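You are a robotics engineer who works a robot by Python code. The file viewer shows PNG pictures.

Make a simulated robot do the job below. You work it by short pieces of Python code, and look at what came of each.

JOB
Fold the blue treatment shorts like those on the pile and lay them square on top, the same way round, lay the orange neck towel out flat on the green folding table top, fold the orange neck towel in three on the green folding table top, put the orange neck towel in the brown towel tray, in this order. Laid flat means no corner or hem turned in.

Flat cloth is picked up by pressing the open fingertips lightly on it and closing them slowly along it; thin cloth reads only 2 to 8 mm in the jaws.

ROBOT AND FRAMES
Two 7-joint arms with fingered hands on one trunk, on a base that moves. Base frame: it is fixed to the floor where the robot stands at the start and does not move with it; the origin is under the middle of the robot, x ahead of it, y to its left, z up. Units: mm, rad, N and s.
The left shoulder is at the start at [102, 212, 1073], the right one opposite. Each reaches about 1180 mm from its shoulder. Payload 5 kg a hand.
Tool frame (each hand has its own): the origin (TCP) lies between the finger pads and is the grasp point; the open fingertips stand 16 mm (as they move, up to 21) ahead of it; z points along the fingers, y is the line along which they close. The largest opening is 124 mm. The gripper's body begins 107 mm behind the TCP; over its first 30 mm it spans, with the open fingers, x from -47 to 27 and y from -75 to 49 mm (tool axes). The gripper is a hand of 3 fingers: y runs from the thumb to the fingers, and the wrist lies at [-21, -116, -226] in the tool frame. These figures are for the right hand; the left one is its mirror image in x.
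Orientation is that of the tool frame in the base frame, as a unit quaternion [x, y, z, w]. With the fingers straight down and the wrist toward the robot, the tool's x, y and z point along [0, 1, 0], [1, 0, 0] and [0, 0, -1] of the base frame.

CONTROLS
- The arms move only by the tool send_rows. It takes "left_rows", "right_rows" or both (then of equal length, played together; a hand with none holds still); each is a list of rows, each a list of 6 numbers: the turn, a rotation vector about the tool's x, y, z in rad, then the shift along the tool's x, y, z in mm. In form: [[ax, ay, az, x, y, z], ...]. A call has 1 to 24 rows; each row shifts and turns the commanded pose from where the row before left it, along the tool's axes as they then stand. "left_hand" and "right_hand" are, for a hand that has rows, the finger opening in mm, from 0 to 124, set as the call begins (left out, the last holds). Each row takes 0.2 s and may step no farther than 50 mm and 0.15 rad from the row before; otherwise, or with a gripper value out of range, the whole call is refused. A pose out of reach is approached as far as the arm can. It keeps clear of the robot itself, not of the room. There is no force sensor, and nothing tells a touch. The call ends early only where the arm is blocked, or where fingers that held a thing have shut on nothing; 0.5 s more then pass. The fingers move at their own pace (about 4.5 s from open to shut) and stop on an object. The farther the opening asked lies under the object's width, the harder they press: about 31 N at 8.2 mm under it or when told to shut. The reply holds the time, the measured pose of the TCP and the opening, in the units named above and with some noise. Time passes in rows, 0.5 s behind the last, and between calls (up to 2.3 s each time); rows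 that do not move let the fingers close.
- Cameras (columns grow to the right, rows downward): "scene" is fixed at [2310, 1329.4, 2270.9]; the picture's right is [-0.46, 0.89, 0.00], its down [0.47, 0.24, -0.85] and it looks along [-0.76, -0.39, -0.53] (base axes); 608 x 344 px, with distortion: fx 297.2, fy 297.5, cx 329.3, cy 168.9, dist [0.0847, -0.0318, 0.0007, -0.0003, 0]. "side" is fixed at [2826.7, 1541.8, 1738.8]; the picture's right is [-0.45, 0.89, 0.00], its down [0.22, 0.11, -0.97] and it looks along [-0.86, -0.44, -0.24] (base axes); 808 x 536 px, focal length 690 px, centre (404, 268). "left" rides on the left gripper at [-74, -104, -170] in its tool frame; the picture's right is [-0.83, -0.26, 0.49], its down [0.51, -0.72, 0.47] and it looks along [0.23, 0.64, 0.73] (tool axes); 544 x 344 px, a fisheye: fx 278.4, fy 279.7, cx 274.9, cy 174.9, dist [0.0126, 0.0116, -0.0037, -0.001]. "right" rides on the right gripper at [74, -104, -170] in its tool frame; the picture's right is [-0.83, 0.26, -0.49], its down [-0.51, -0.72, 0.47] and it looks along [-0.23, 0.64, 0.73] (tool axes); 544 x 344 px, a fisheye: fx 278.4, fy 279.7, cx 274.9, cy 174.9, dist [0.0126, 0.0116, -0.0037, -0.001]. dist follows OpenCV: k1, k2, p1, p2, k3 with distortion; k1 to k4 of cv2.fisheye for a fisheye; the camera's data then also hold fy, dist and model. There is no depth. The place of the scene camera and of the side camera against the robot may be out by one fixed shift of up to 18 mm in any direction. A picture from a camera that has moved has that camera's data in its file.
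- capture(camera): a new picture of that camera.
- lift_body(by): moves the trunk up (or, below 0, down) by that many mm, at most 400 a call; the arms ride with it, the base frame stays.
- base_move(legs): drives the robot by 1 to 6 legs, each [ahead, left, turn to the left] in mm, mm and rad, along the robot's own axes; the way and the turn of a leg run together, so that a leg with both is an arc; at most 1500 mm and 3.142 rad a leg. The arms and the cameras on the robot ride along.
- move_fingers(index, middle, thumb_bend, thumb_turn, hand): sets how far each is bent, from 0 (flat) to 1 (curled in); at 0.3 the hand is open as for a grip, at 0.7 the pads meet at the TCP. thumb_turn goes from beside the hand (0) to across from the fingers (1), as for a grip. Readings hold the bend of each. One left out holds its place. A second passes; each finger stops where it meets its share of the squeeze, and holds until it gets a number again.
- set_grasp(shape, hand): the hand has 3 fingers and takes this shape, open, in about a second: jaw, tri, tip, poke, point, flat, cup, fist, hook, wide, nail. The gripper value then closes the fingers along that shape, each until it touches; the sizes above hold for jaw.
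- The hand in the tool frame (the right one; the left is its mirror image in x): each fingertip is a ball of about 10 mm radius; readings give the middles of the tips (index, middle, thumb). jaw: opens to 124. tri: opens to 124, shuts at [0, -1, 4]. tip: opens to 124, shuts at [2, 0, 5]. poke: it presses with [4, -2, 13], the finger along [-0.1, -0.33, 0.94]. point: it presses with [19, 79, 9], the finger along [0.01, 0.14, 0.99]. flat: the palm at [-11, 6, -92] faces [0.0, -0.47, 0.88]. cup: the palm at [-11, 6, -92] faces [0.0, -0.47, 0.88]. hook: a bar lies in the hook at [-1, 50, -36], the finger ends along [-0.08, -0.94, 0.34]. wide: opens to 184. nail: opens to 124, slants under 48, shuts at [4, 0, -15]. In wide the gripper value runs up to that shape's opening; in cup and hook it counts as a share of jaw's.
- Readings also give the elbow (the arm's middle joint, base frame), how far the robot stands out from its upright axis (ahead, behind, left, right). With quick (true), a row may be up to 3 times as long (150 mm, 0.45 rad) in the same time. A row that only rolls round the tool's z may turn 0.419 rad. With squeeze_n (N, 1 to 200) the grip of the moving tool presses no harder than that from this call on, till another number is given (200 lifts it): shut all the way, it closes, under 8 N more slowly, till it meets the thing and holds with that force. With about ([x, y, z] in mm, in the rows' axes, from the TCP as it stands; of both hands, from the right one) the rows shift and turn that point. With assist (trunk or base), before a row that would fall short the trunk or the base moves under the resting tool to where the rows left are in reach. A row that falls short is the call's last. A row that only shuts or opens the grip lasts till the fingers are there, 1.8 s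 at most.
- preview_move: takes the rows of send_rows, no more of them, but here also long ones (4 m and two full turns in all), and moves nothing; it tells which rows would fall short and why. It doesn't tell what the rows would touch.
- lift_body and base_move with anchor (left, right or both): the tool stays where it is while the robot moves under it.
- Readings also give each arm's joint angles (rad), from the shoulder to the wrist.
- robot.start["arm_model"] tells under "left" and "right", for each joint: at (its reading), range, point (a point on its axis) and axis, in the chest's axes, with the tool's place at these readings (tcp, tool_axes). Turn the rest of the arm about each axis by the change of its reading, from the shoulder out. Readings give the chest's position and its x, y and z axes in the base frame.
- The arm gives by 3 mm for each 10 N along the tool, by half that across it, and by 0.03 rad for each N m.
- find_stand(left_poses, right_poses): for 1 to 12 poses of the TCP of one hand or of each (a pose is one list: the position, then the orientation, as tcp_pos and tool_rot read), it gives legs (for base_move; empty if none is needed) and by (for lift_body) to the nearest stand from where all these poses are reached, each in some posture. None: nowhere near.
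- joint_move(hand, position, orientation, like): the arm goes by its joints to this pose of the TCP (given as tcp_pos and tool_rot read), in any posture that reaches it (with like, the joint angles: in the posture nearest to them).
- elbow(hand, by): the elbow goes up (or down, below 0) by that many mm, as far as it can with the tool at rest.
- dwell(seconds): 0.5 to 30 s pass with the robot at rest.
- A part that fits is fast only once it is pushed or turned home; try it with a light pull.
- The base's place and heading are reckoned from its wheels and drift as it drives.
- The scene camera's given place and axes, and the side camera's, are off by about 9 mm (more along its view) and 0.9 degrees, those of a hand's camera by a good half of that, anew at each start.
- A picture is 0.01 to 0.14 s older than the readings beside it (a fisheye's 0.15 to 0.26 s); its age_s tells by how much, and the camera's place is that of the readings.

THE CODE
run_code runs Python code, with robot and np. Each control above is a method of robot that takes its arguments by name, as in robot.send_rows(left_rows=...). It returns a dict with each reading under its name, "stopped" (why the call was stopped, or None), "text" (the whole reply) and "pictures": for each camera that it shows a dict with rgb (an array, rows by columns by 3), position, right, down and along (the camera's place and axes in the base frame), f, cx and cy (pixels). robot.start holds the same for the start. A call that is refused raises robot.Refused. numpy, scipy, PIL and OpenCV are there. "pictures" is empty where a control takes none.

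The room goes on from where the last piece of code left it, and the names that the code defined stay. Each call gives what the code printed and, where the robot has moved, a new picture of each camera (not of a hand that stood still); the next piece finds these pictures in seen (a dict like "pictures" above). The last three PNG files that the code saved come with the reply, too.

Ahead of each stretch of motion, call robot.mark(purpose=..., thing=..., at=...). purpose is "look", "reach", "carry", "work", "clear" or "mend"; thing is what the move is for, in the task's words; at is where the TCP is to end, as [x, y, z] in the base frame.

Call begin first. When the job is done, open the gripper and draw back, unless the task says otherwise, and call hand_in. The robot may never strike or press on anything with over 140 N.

Request:
begin()

```text
The code runs in /workdir/runs/start0.
time_s: 0.0
left_tcp_pos: [761.7, 244.1, 1086.7]
left_tool_rot: [0.705, 0.71, -0.002, 0.0]
left_grip_width: 124.0
left_shape: jaw
left_bend: [0.3, 0.3, 0.3, 0.97]
left_fingertips: [[-8.3, 70.7, 3.5], [16.1, 71.0, 4.6], [0.2, -71.8, 1.9]]
left_joint angles: [2.204, 0.915, -1.019, 1.89, 1.213, -1.696, 0.852]
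left_elbow: [418.0, 571.9, 1089.1]
right_tcp_pos: [633.0, -309.1, 1077.3]
right_tool_rot: [0.705, 0.709, -0.002, -0.002]
right_grip_width: 123.6
right_shape: jaw
right_bend: [0.3, 0.3, 0.3, 0.97]
right_fingertips: [[9.1, 71.4, 4.6], [-16.4, 72.3, 5.5], [-0.2, -71.3, 1.6]]
right_joint angles: [2.126, 1.196, -0.885, 2.178, -1.773, 1.703, -2.265]
right_elbow: [304.0, -647.2, 1078.0]
trunk travel left (down, up): [-261.0, 302.0]
robot x, y, heading: [1.1, 2.5, -0.001]
stands out: [860.0, 300.0, 660.0, 740.0]
chest position: [86.0, -0.2, 1084.9]
chest axes: [[0.8005, 0.0, -0.5993], [0.0, 1.0, 0.0], [0.5993, 0.0, 0.8005]]
at 0 s; pictures: scene, right, left, side
```

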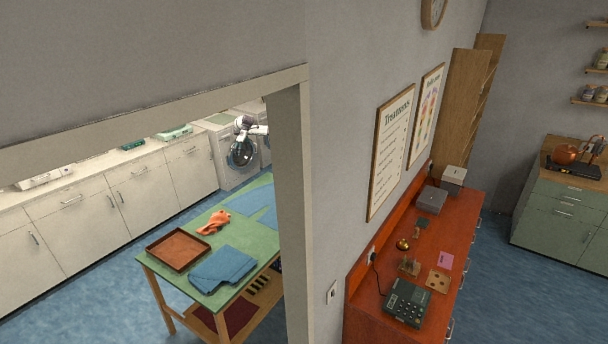

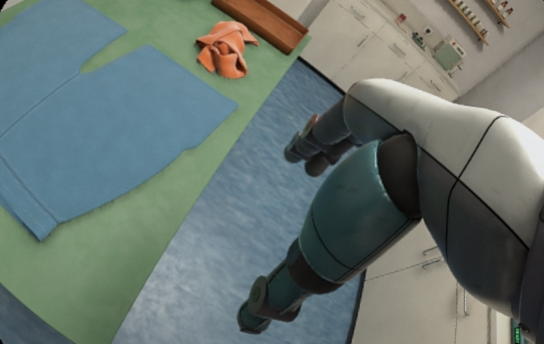

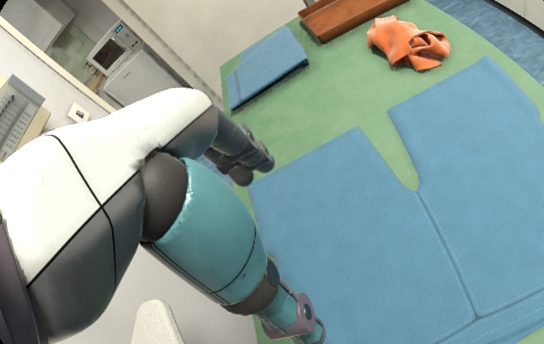

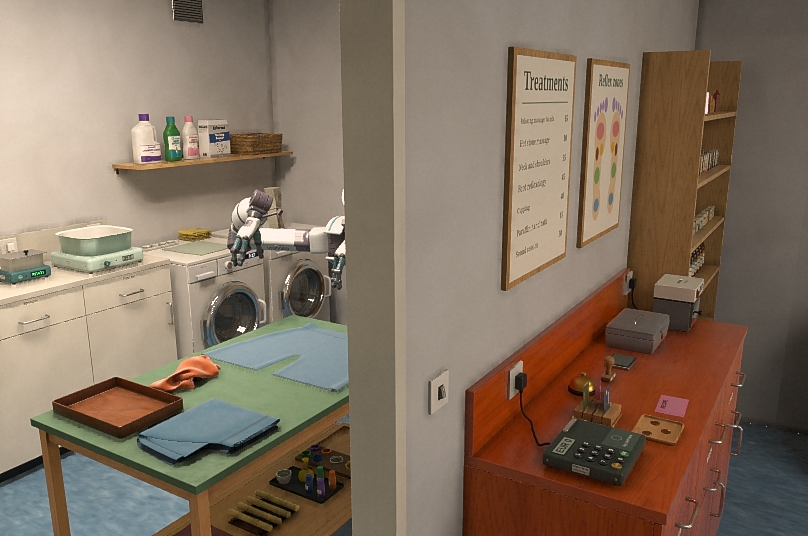

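```python
import numpy as np, cv2, json
from PIL import Image
st=robot.start
print(st.keys())
for k,v in st['pictures'].items():
    print(k,{a:(b if a!='rgb' else b.shape) for a,b in v.items()})
print(st['arm_model'])
print(st['text'] if 'text' in st else '')
def up(img,box,s,name):
    x0,y0,x1,y1=box
    im=Image.fromarray(img).crop(box).resize((int((x1-x0)*s),int((y1-y0)*s)),Image.LANCZOS); im.save(name)
P0=st['pictures']
up(P0['scene']['rgb'],(120,150,300,344),6,'a.png')
up(P0['side']['rgb'],(20,290,360,536),4,'b.png')
up(P0['left']['rgb'],(0,0,544,344),2.5,'c.png')
```

```text
dict_keys(['stopped', 'text', 'time_s', 'left_tcp_pos', 'left_tool_rot', 'left_grip_width', 'left_shape', 'left_bend', 'left_fingertips', 'left_joint angles', 'left_elbow', 'right_tcp_pos', 'right_tool_rot', 'right_grip_width', 'right_shape', 'right_bend', 'right_fingertips', 'right_joint angles', 'right_elbow', 'trunk travel left (down, up)', 'robot x, y, heading', 'stands out', 'chest position', 'chest axes', 'pictures', 'arm_model'])
scene {'position': array([2310. , 1329.4, 2270.9]), 'right': array([-0.4561,  0.8899,  0.    ]), 'down': array([ 0.4705,  0.2411, -0.8488]), 'along': array([-0.7554, -0.3872, -0.5287]), 'f': 297.2, 'cx': 329.3, 'cy': 168.9, 'fy': 297.5, 'dist': array([ 0.0847, -0.0318,  0.0007, -0.0003,  0.    ]), 'model': 'radial', 'age_s': 0.038, 'rgb': (344, 608, 3)}
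right {'position': array([ 531. , -236. , 1248.2]), 'right': array([ 0.2685, -0.8292,  0.4903]), 'down': array([-0.7213, -0.5104, -0.4682]), 'along': array([ 0.6385, -0.228 , -0.7351]), 'f': 278.4, 'cx': 274.9, 'cy': 174.9, 'fy': 279.7, 'dist': array([ 0.0126,  0.0116, -0.0037, -0.001 ]), 'model': 'fisheye', 'age_s': 0.193, 'rgb': (344, 544, 3)}
left {'position': array([ 659.9,  169.6, 1258.4]), 'right': array([-0.2581, -0.8341, -0.4876]), 'down': array([-0.7261,  0.5004, -0.4715]), 'along': array([ 0.6373,  0.2324, -0.7348]), 'f': 278.4, 'cx': 274.9, 'cy': 174.9, 'fy': 279.7, 'dist': array([ 0.0126,  0.0116, -0.0037, -0.001 ]), 'model': 'fisheye', 'age_s': 0.229, 'rgb': (344, 544, 3)}
side {'position': array([2826.7, 1541.8, 1738.8]), 'right': array([-0.4537,  0.8912,  0.    ]), 'down': array([ 0.2156,  0.1098, -0.9703]), 'along': array([-0.8647, -0.4402, -0.2419]), 'f': 690.4, 'cx': 404.0, 'cy': 268.0, 'age_s': 0.037, 'rgb': (536, 808, 3)}
{'left': {'at': [2.2047, 0.9149, -1.01892, 1.89037, 1.21231, -1.69559, 0.85242], 'range': [[-1.15192, 2.96706], [-0.40143, 2.56563], [-2.56563, 2.56563], [0.03491, 2.51327], [-2.86234, 2.86234], [-2.00713, 2.00713], [-3.00197, 3.00197]], 'point': [[20.0, 127.9, 0.0], [20.0, 211.7, 0.0], [90.5, 325.5, 51.8], [263.4, 572.2, 202.3], [292.3, 488.5, 318.2], [312.4, 265.7, 518.5], [365.2, 265.8, 503.0]], 'axis': [[0.0, -1.0, 0.0], [-0.5924, 0.0, 0.8057], [-0.4913, -0.7925, -0.3612], [0.8392, -0.3197, -0.4399], [-0.067, 0.742, -0.6671], [-0.211, -0.664, -0.7173], [-0.9593, -0.0004, 0.2825]], 'slides': [False, False, False, False, False, False, False], 'tcp': [539.8, 244.2, 406.6], 'tool_axes': [[-0.0026, 1.0, -0.0074], [0.8029, 0.0065, 0.5961], [0.5961, -0.0044, -0.8029]]}, 'right': {'at': [2.12651, 1.1959, -0.88401, 2.178, -1.77395, 1.70327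, -2.26561], 'range': [[-1.15192, 2.96706], [-0.40143, 2.56563], [-2.56563, 2.56563], [0.03491, 2.51327], [-2.86234, 2.86234], [-2.00713, 2.00713], [-3.00197, 3.00197]], 'point': [[20.0, -128.0, 0.0], [20.0, -211.7, 0.0], [64.6, -345.3, 27.7], [178.8, -646.7, 125.4], [200.6, -560.5, 240.9], [215.6, -331.2, 434.3], [268.3, -331.0, 418.6]], 'axis': [[0.0, -1.0, 0.0], [0.5276, 0.0, -0.8495], [0.3111, -0.9305, 0.1932], [-0.9092, -0.2322, 0.3456], [0.0498, 0.7635, 0.6439], [-0.2215, 0.6371, -0.7382], [0.9588, 0.004, -0.2842]], 'slides': [False, False, False, False, False, False, False], 'tcp': [442.7, -309.1, 321.8], 'tool_axes': [[-0.005, 1.0, -0.0027], [0.8039, 0.0056, 0.5947], [0.5947, 0.0008, -0.804]]}}
time_s: 0.0
left_tcp_pos: [761.7, 244.1, 1086.7]
left_tool_rot: [0.705, 0.71, -0.002, 0.0]
left_grip_width: 124.0
left_shape: jaw
left_bend: [0.3, 0.3, 0.3, 0.97]
left_fingertips: [[-8.3, 70.7, 3.5], [16.1, 71.0, 4.6], [0.2, -71.8, 1.9]]
left_joint angles: [2.204, 0.915, -1.019, 1.89, 1.213, -1.696, 0.852]
left_elbow: [418.0, 571.9, 1089.1]
right_tcp_pos: [633.0, -309.1, 1077.3]
right_tool_rot: [0.705, 0.709, -0.002, -0.002]
right_grip_width: 123.6
right_shape: jaw
right_bend: [0.3, 0.3, 0.3, 0.97]
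right_fingertips: [[9.1, 71.4, 4.6], [-16.4, 72.3, 5.5], [-0.2, -71.3, 1.6]]
right_joint angles: [2.126, 1.196, -0.885, 2.178, -1.773, 1.703, -2.265]
right_elbow: [304.0, -647.2, 1078.0]
trunk travel left (down, up): [-261.0, 302.0]
robot x, y, heading: [1.1, 2.5, -0.001]
stands out: [860.0, 300.0, 660.0, 740.0]
chest position: [86.0, -0.2, 1084.9]
chest axes: [[0.8005, 0.0, -0.5993], [0.0, 1.0, 0.0], [0.5993, 0.0, 0.8005]]
at 0 s; pictures: a.png, b.png, c.png
```

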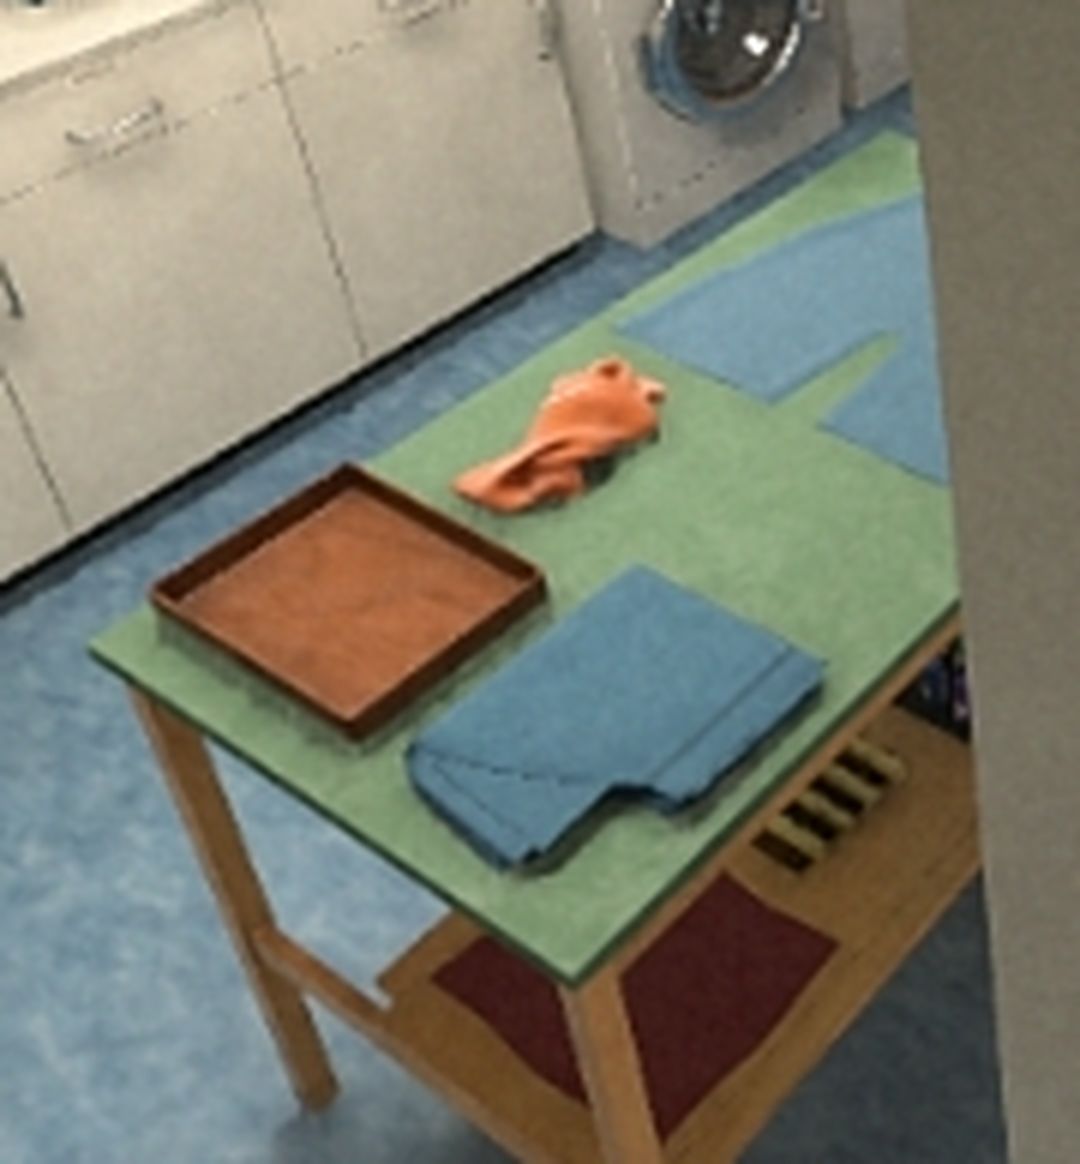

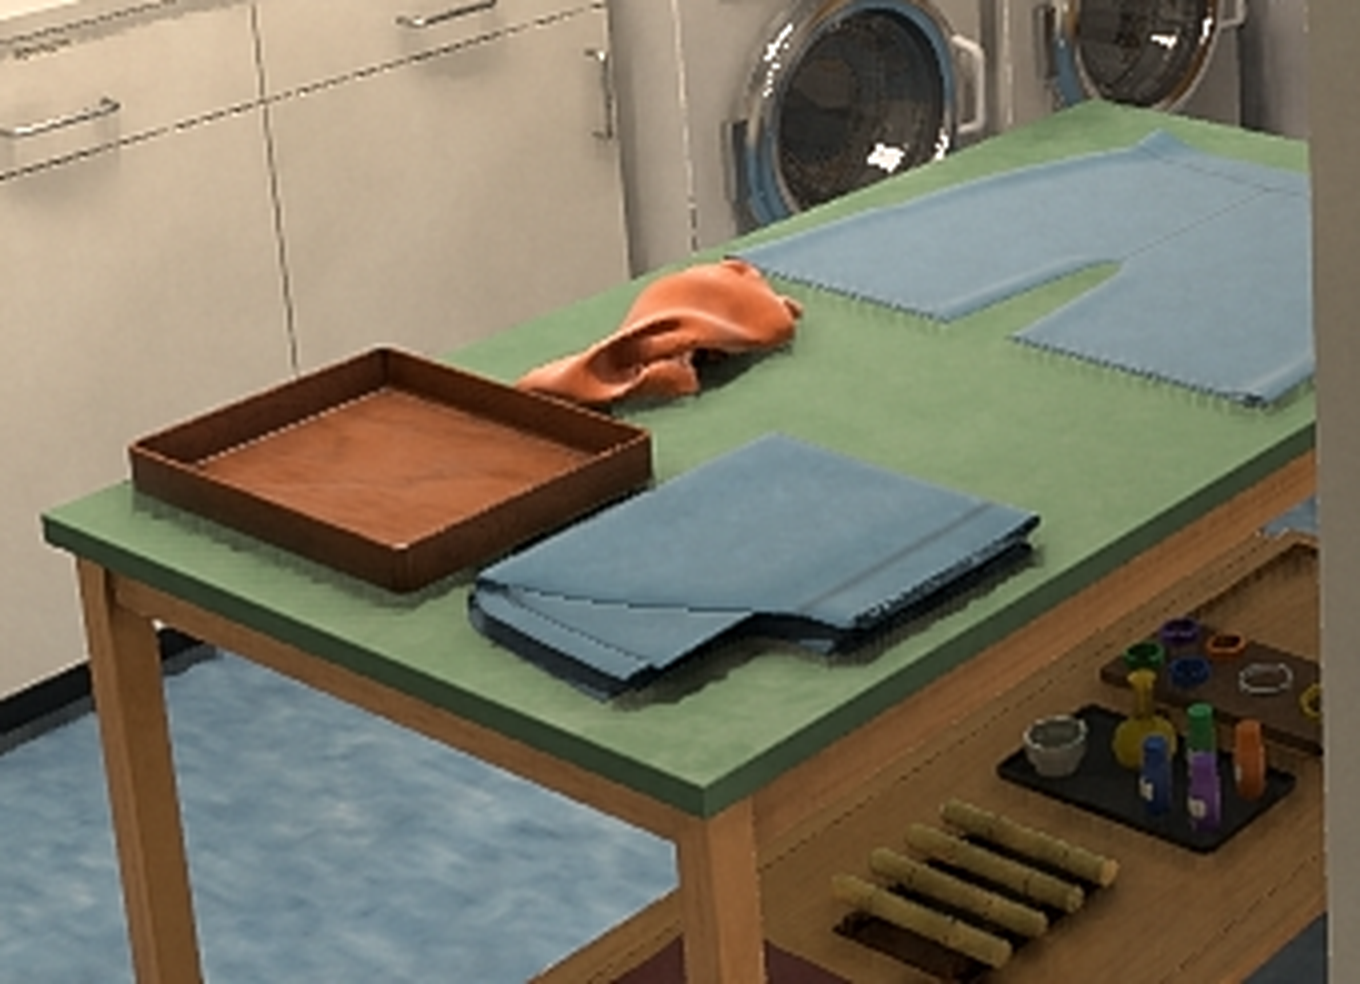

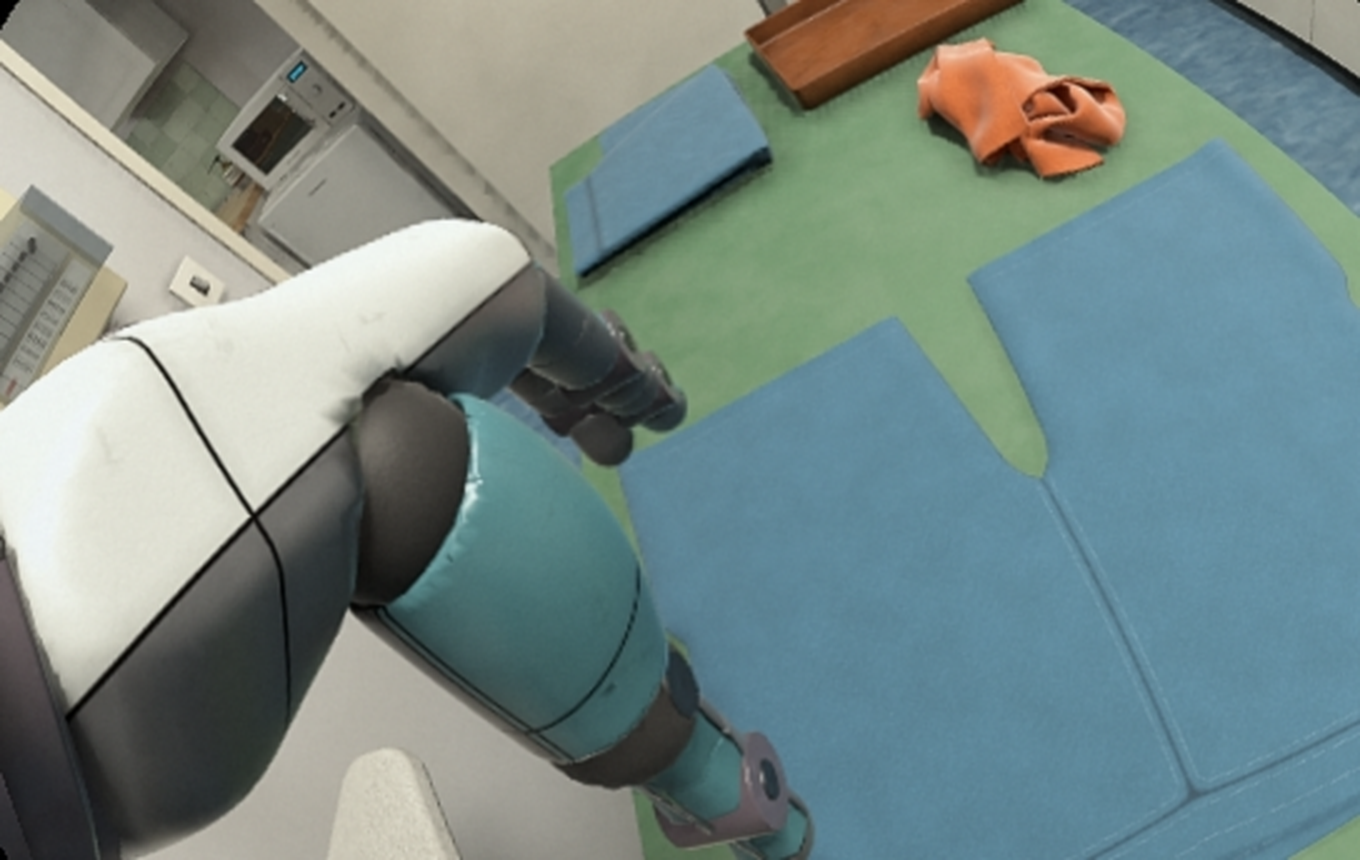

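```python
def ray(c,u,v):
    f=c['f']; fy=c.get('fy',f)
    K=np.array([[f,0,c['cx']],[0,fy,c['cy']],[0,0,1.]])
    p=np.array([[[u,v]]],float)
    m=c.get('model')
    if m=='fisheye':
        x=(u-c['cx'])/f; y=(v-c['cy'])/fy; td=np.hypot(x,y); k=c['dist']; t=td
        for i in range(20):
            t=td/(1+k[0]*t**2+k[1]*t**4+k[2]*t**6+k[3]*t**8)
        d=np.array([np.sin(t)*x/max(td,1e-9),np.sin(t)*y/max(td,1e-9),np.cos(t)])
    elif m=='radial':
        q=cv2.undistortPoints(p,K,np.array(c['dist']))[0,0]; d=np.array([q[0],q[1],1])
    else:
        d=np.array([(u-c['cx'])/f,(v-c['cy'])/fy,1])
    w=d[0]*np.array(c['right'])+d[1]*np.array(c['down'])+d[2]*np.array(c['along'])
    return np.array(c['position'],float),w/np.linalg.norm(w)
def proj(c,P):
    P=np.asarray(P,float); d=P-np.array(c['position'])
    x=d@np.array(c['right']); y=d@np.array(c['down']); z=d@np.array(c['along'])
    f=c['f']; fy=c.get('fy',f); m=c.get('model')
    if m=='fisheye':
        r=np.hypot(x,y); t=np.arctan2(r,z); k=c['dist']
        td=t*(1+k[0]*t**2+k[1]*t**4+k[2]*t**6+k[3]*t**8); td=np.where(t>1.5,10,td)
        a=td*x/np.maximum(r,1e-9); b=td*y/np.maximum(r,1e-9)
    else:
        a=x/z; b=y/z
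        if m=='radial':
            k1,k2,p1,p2,k3=c['dist']; r2=a*a+b*b; s=1+k1*r2+k2*r2**2+k3*r2**3
            a,b=a*s+2*p1*a*b+p2*(r2+2*a*a), b*s+p1*(r2+2*b*b)+2*p2*a*b
    return np.stack([f*a+c['cx'],fy*b+c['cy']],-1)
def onz(c,u,v,z):
    o,d=ray(c,u,v); return o+d*(z-o[2])/d[2]
def tri(*obs):
    A=np.zeros((3,3)); b=np.zeros(3); R=[]
    for c,u,v in obs:
        o,d=ray(c,u,v); M=np.eye(3)-np.outer(d,d); A+=M; b+=M@o; R.append((o,M))
    p=np.linalg.solve(A,b); return p.round(1),[round(float(np.linalg.norm(M@(p-o))),1) for o,M in R]
def top(c,z,xr,yr,s=1.0,name=None,grid=100):
    # picture: up = +x, left = +y
    xs=np.arange(xr[1],xr[0],-1/s); ys=np.arange(yr[1],yr[0],-1/s)
    X,Y=np.meshgrid(xs,ys,indexing='ij'); uv=proj(c,np.stack([X,Y,np.full_like(X,z)],-1)).astype(np.float32)
    im=cv2.remap(np.ascontiguousarray(c['rgb']),uv[...,0],uv[...,1],cv2.INTER_CUBIC)
    if grid:
        ov=im.copy()
        for x in np.arange(np.ceil(xr[0]/grid)*grid,xr[1],grid):
            r=int(round((xr[1]-x)*s)); cv2.line(ov,(0,r),(im.shape[1],r),(255,255,255),1)
        for y in np.arange(np.ceil(yr[0]/grid)*grid,yr[1],grid):
            r=int(round((yr[1]-y)*s)); cv2.line(ov,(r,0),(r,im.shape[0]),(255,255,255),1)
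        im=cv2.addWeighted(im,0.75,ov,0.25,0)
        for x in np.arange(np.ceil(xr[0]/grid)*grid,xr[1],grid):
            r=int(round((xr[1]-x)*s)); cv2.putText(im,str(int(x)),(2,r-2),0,0.4,(255,255,0),1)
        for y in np.arange(np.ceil(yr[0]/grid)*grid,yr[1],grid):
            r=int(round((yr[1]-y)*s)); cv2.putText(im,str(int(y)),(r+2,12),0,0.4,(255,255,0),1)
    if name: Image.fromarray(im).save(name)
    return im
up(P0['right']['rgb'],(0,0,544,344),2.5,'a.png')
L,R_,S,C=P0['left'],P0['right'],P0['side'],P0['scene']
# crotch
print(tri((L,1043/2.5-.5,477/2.5-.5),(R_,80,73),(S,20+1120/4-.5,290+262/4-.5)))
print(tri((L,1043/2.5-.5,477/2.5-.5),(R_,80,73)))
print(tri((L,968/2.5-.5,275/2.5-.5),(R_,149,43),(S,20+945/4-.5,290+320/4-.5)))
print(tri((L,968/2.5-.5,275/2.5-.5),(R_,149,43)))
print(tri((L,897/2.5-.5,317/2.5-.5),(R_,127,31),(S,20+1012/4-.5,290+338/4-.5)))
print(tri((L,897/2.5-.5,317/2.5-.5),(R_,127,31)))
print(tri((L,1218/2.5-.5,139/2.5-.5),(R_,238,103),(S,20+727/4-.5,290+257/4-.5)))
print(tri((L,1218/2.5-.5,139/2.5-.5),(R_,238,103)))
print(tri((L,551/2.5-.5,166/2.5-.5),(S,20+705/4-.5,290+788/4-.5),(C,120+575/6-.5,150+977/6-.5)))
```

```text
(array([856.7,  93.5, 811.5]), [11.2, 8.7, 11.2])
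(array([848.5,  85.3, 831.4]), [2.7, 2.7])
(array([1043.9,   42.9,  813.8]), [10.0, 9.3, 10.0])
(array([1028.8,   37.6,  833.1]), [3.5, 3.5])
(array([1045.6,  115.1,  811.3]), [11.4, 9.3, 11.0])
(array([1028.1,  106.2,  833.4]), [2.6, 2.6])
(array([1020.8, -227.4,  820.1]), [11.1, 7.7, 11.4])
(array([1006.1, -223.8,  839.8]), [1.4, 1.4])
(array([1716.1,  380.9,  800. ]), [5.3, 18.2, 20.5])
at 0 s; pictures: a.png
```

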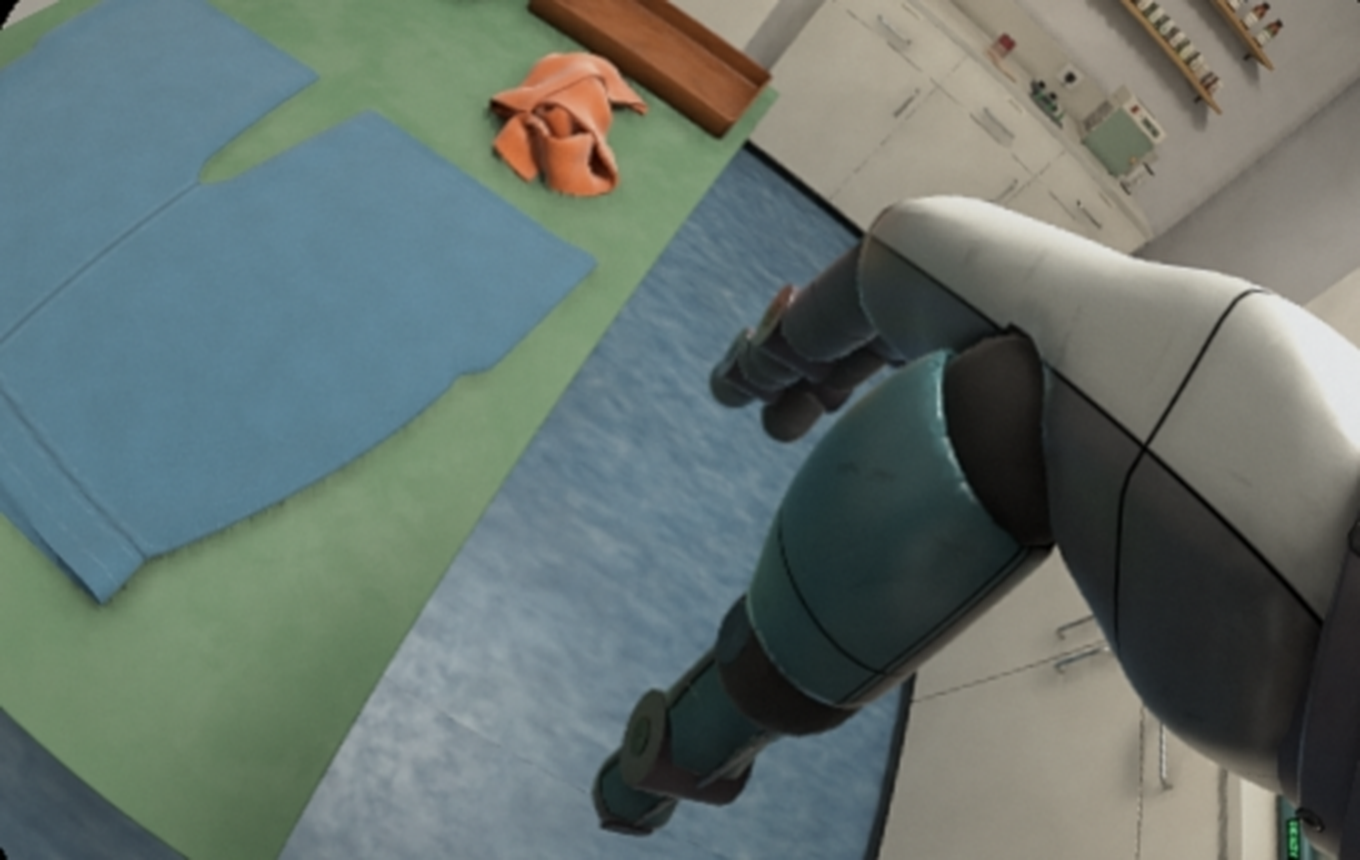

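```python
Z=830
a=top(L,Z,(350,1800),(-400,500),0.8); b=top(R_,Z,(350,1800),(-400,500),0.8)
Image.fromarray(np.hstack([a,b])).save('a.png')
a=top(S,Z,(350,1800),(-400,500),0.8); b=top(C,Z,(350,1800),(-400,500),0.8)
Image.fromarray(np.hstack([a,b])).save('b.png')
```

```text
at 0 s; pictures: a.png, b.png
```

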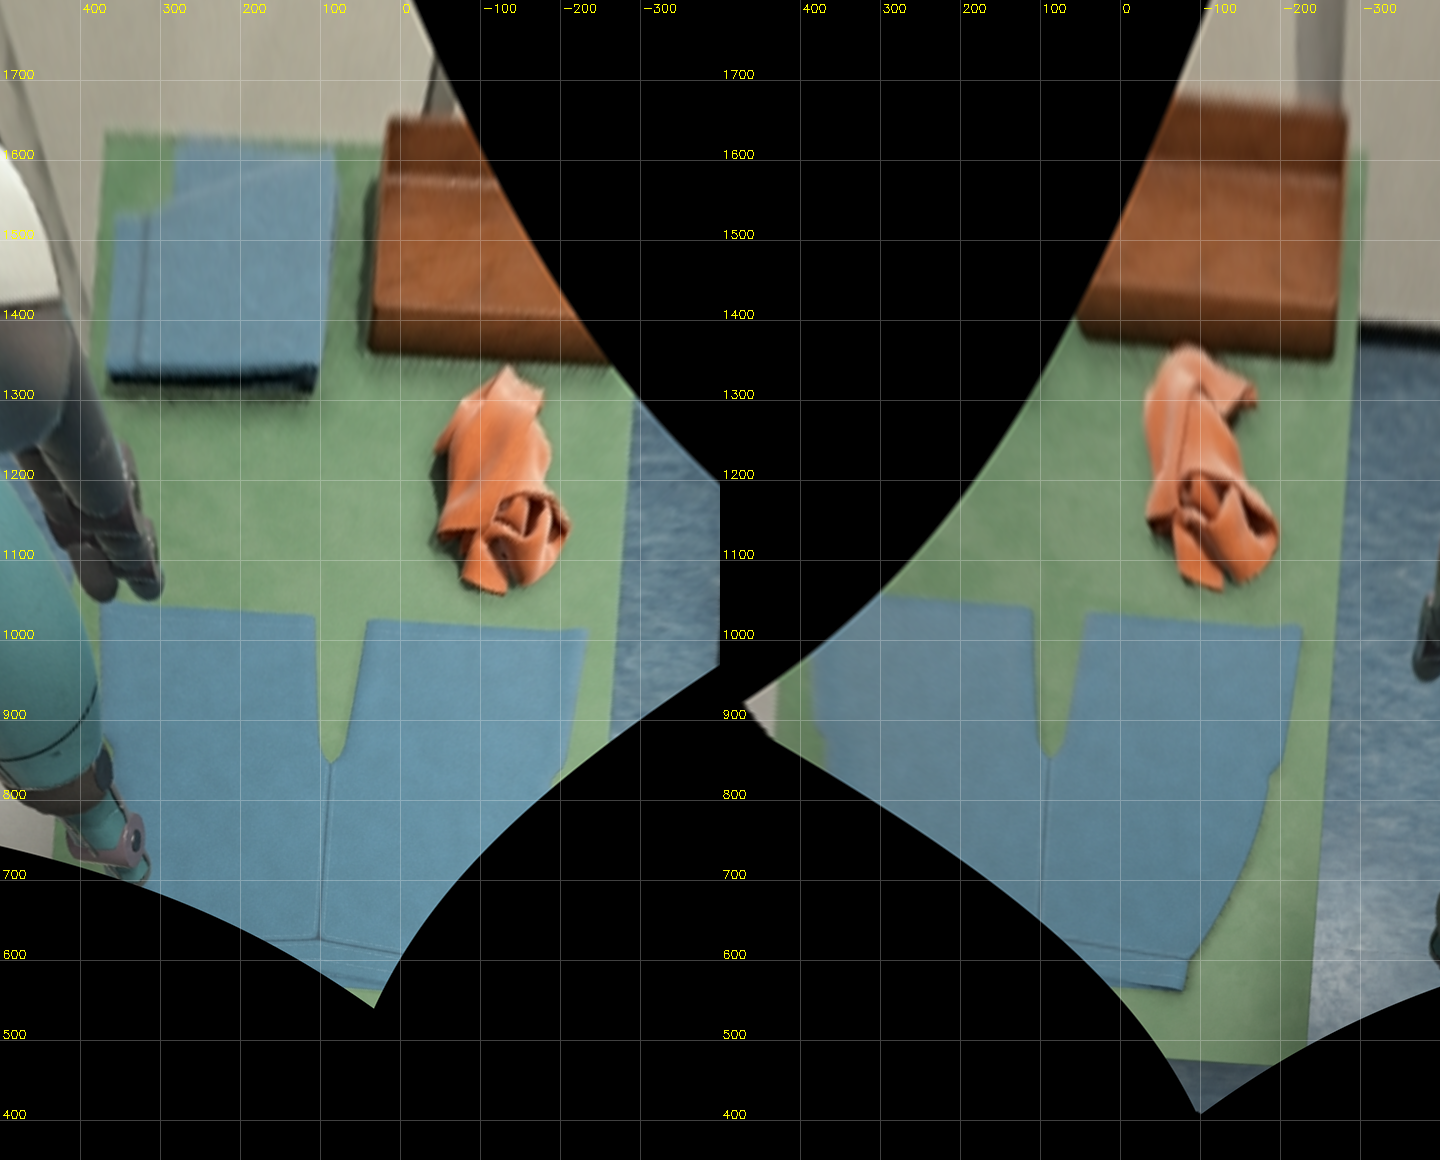

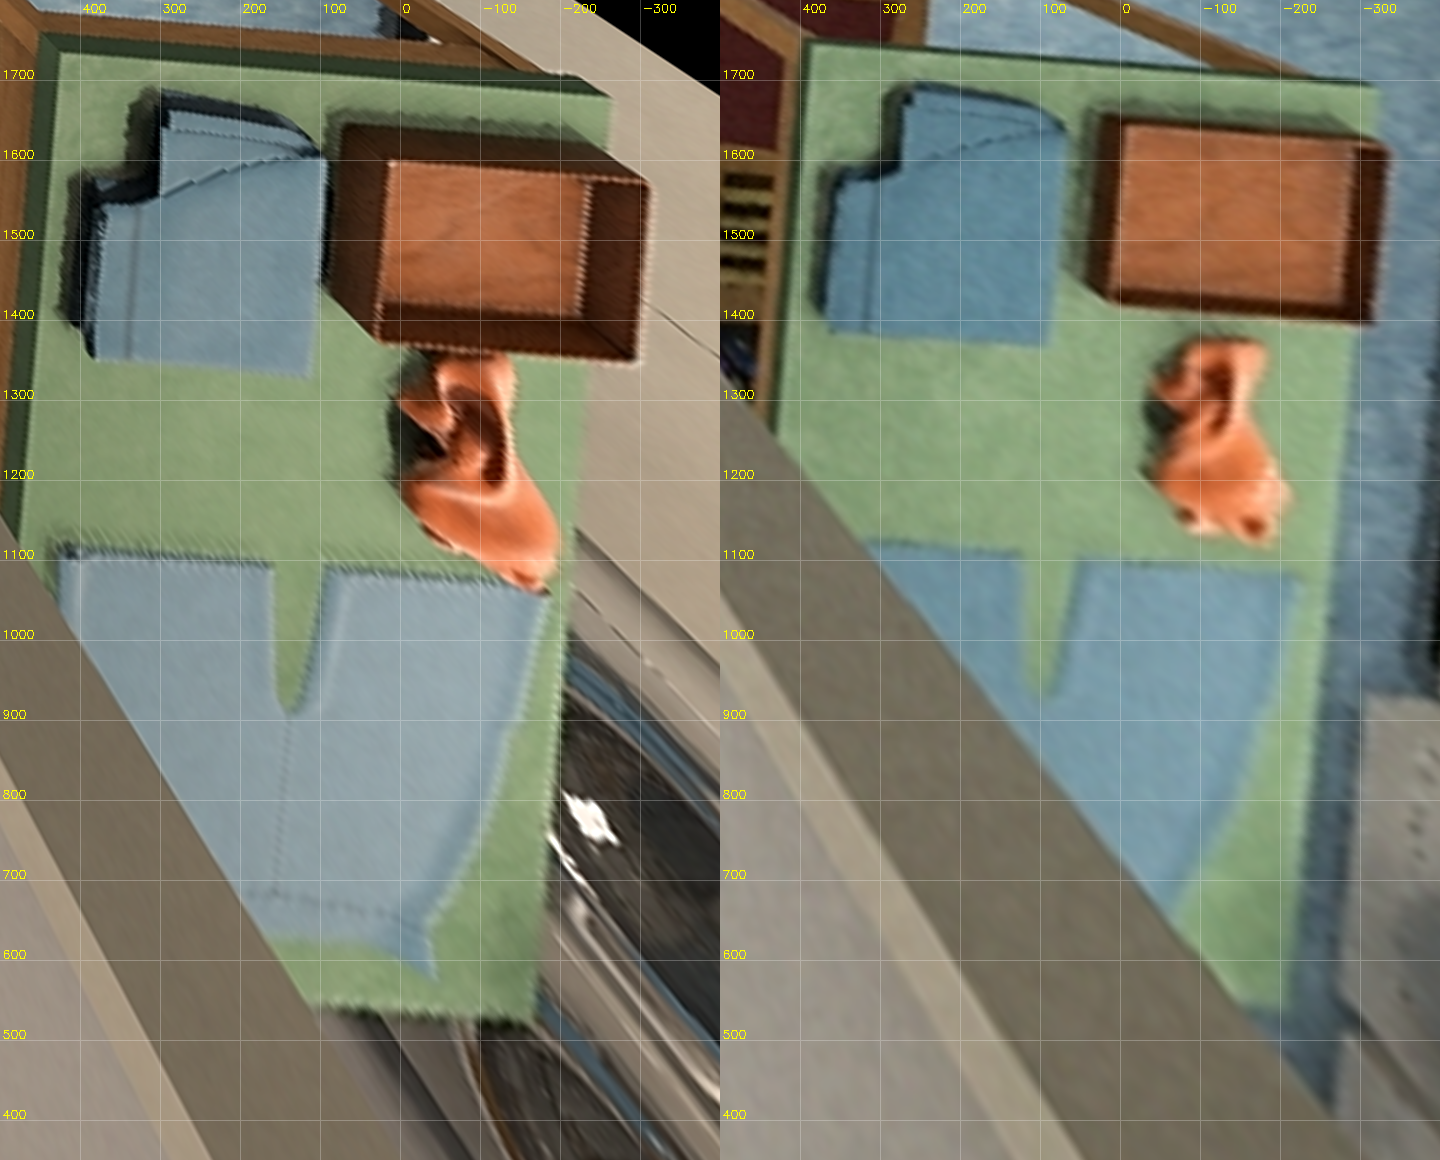

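```python
a=top(C,0,(-1000,2800),(-1800,1400),0.22,grid=500); b=top(S,0,(-1000,2800),(-1800,1400),0.22,grid=500)
Image.fromarray(np.hstack([a,b])).save('a.png')
a=top(L,0,(-1000,2800),(-1800,1400),0.22,grid=500); b=top(R_,0,(-1000,2800),(-1800,1400),0.22,grid=500)
Image.fromarray(np.hstack([a,b])).save('b.png')
up(S['rgb'],(125,390,295,475),8,'c.png')
```

```text
at 0 s; pictures: a.png, b.png, c.png
```

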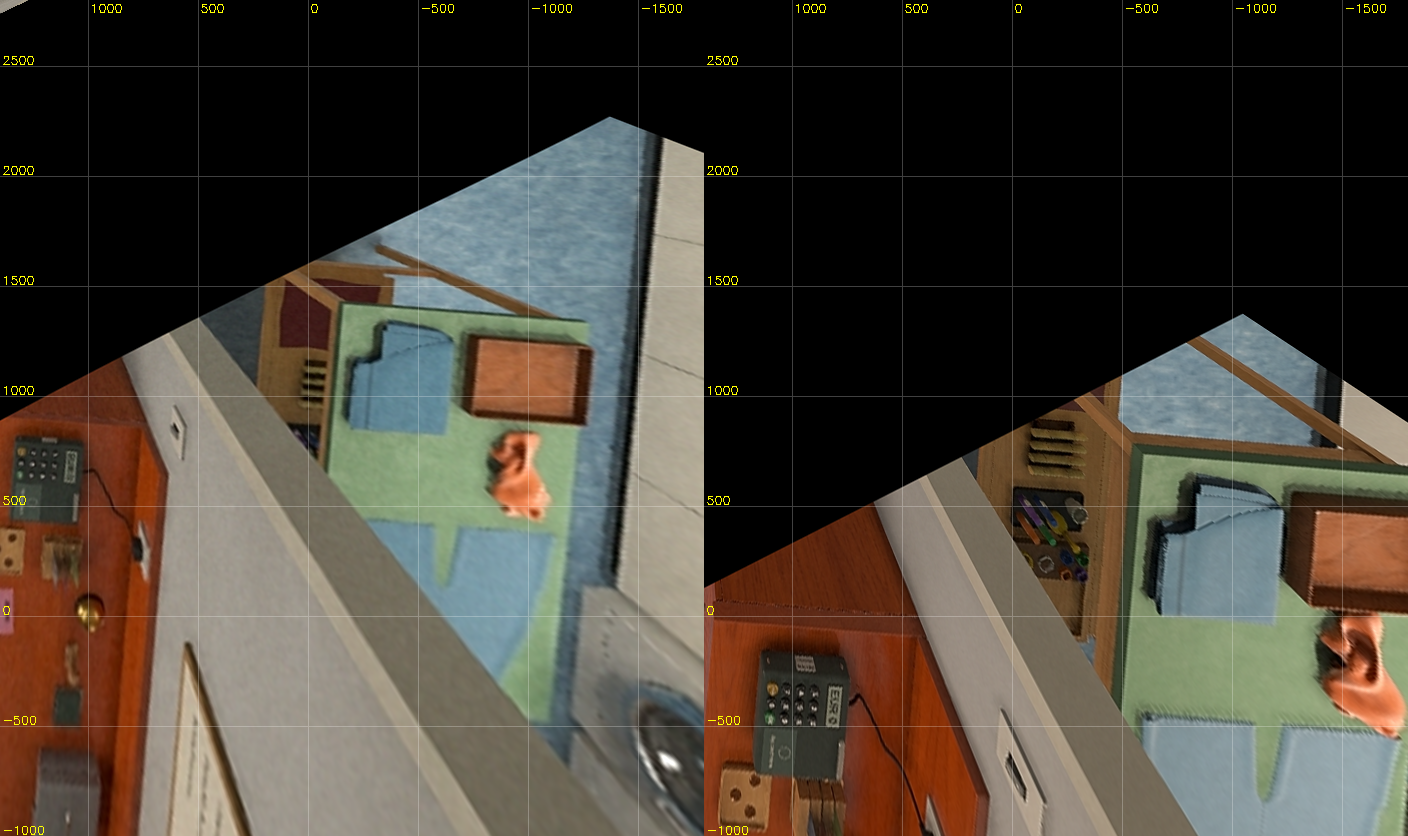

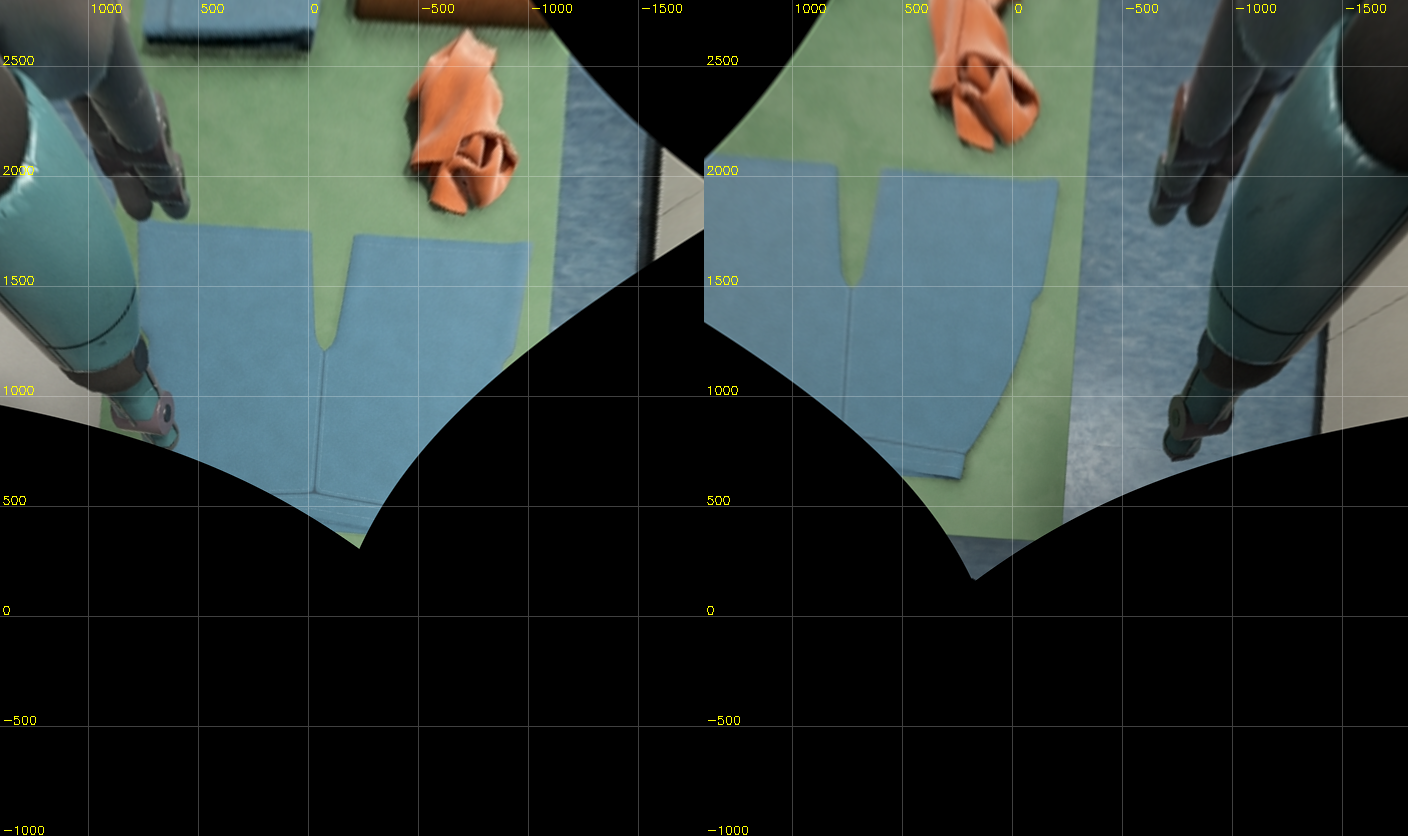

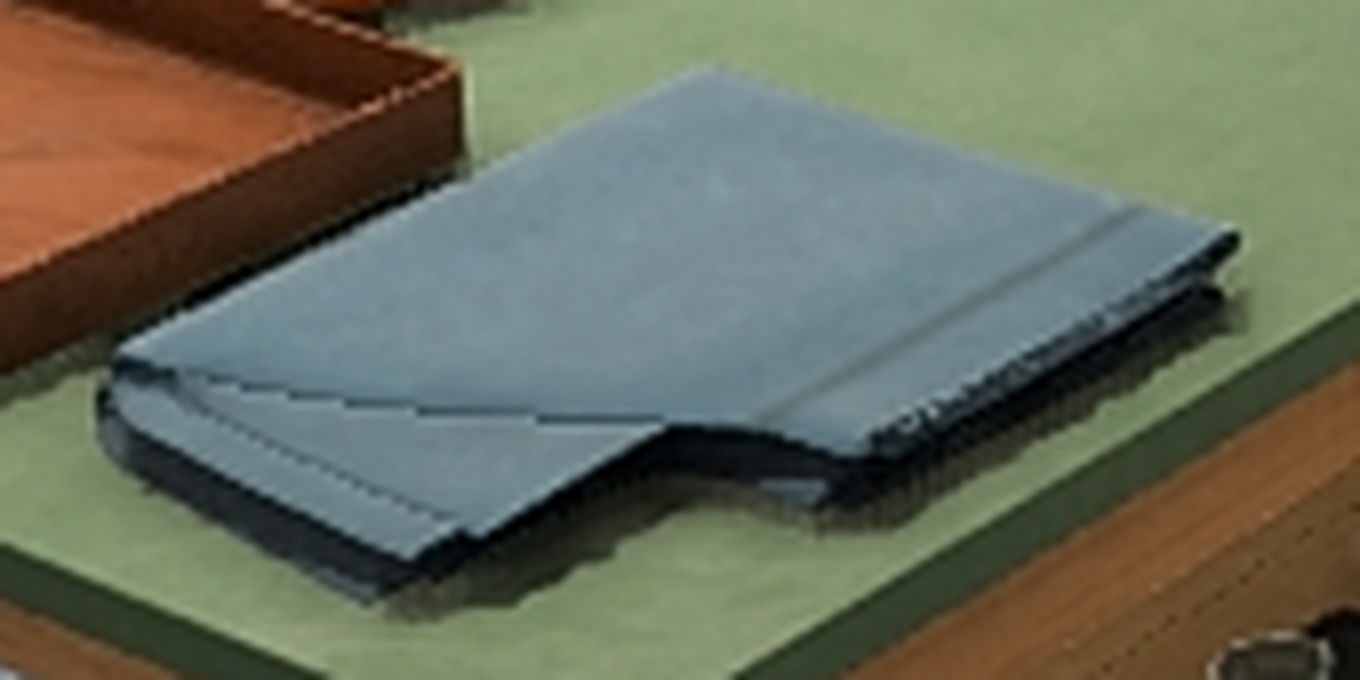

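```python
def cap(cam,n=1):
    ims=[]
    for i in range(n):
        r=robot.capture(camera=cam); c=r['pictures'][cam]; ims.append(c['rgb'].astype(float))
    c=dict(c); c['rgb']=np.clip(np.mean(ims,0)+.5,0,255).astype(np.uint8); c['r']={k:v for k,v in r.items() if k!='pictures'}
    return c
A0={k:cap(k,4) for k in ['scene','side','left','right']}
print(A0['right']['r']['text'])
up(A0['left']['rgb'],(210,10,330,125),9,'a.png')
up(A0['side']['rgb'],(190,305,355,400),8,'b.png')
up(A0['scene']['rgb'],(180,235,265,302),14,'c.png')
```

```text
taken
at 0 s; pictures: a.png, b.png, c.png
```

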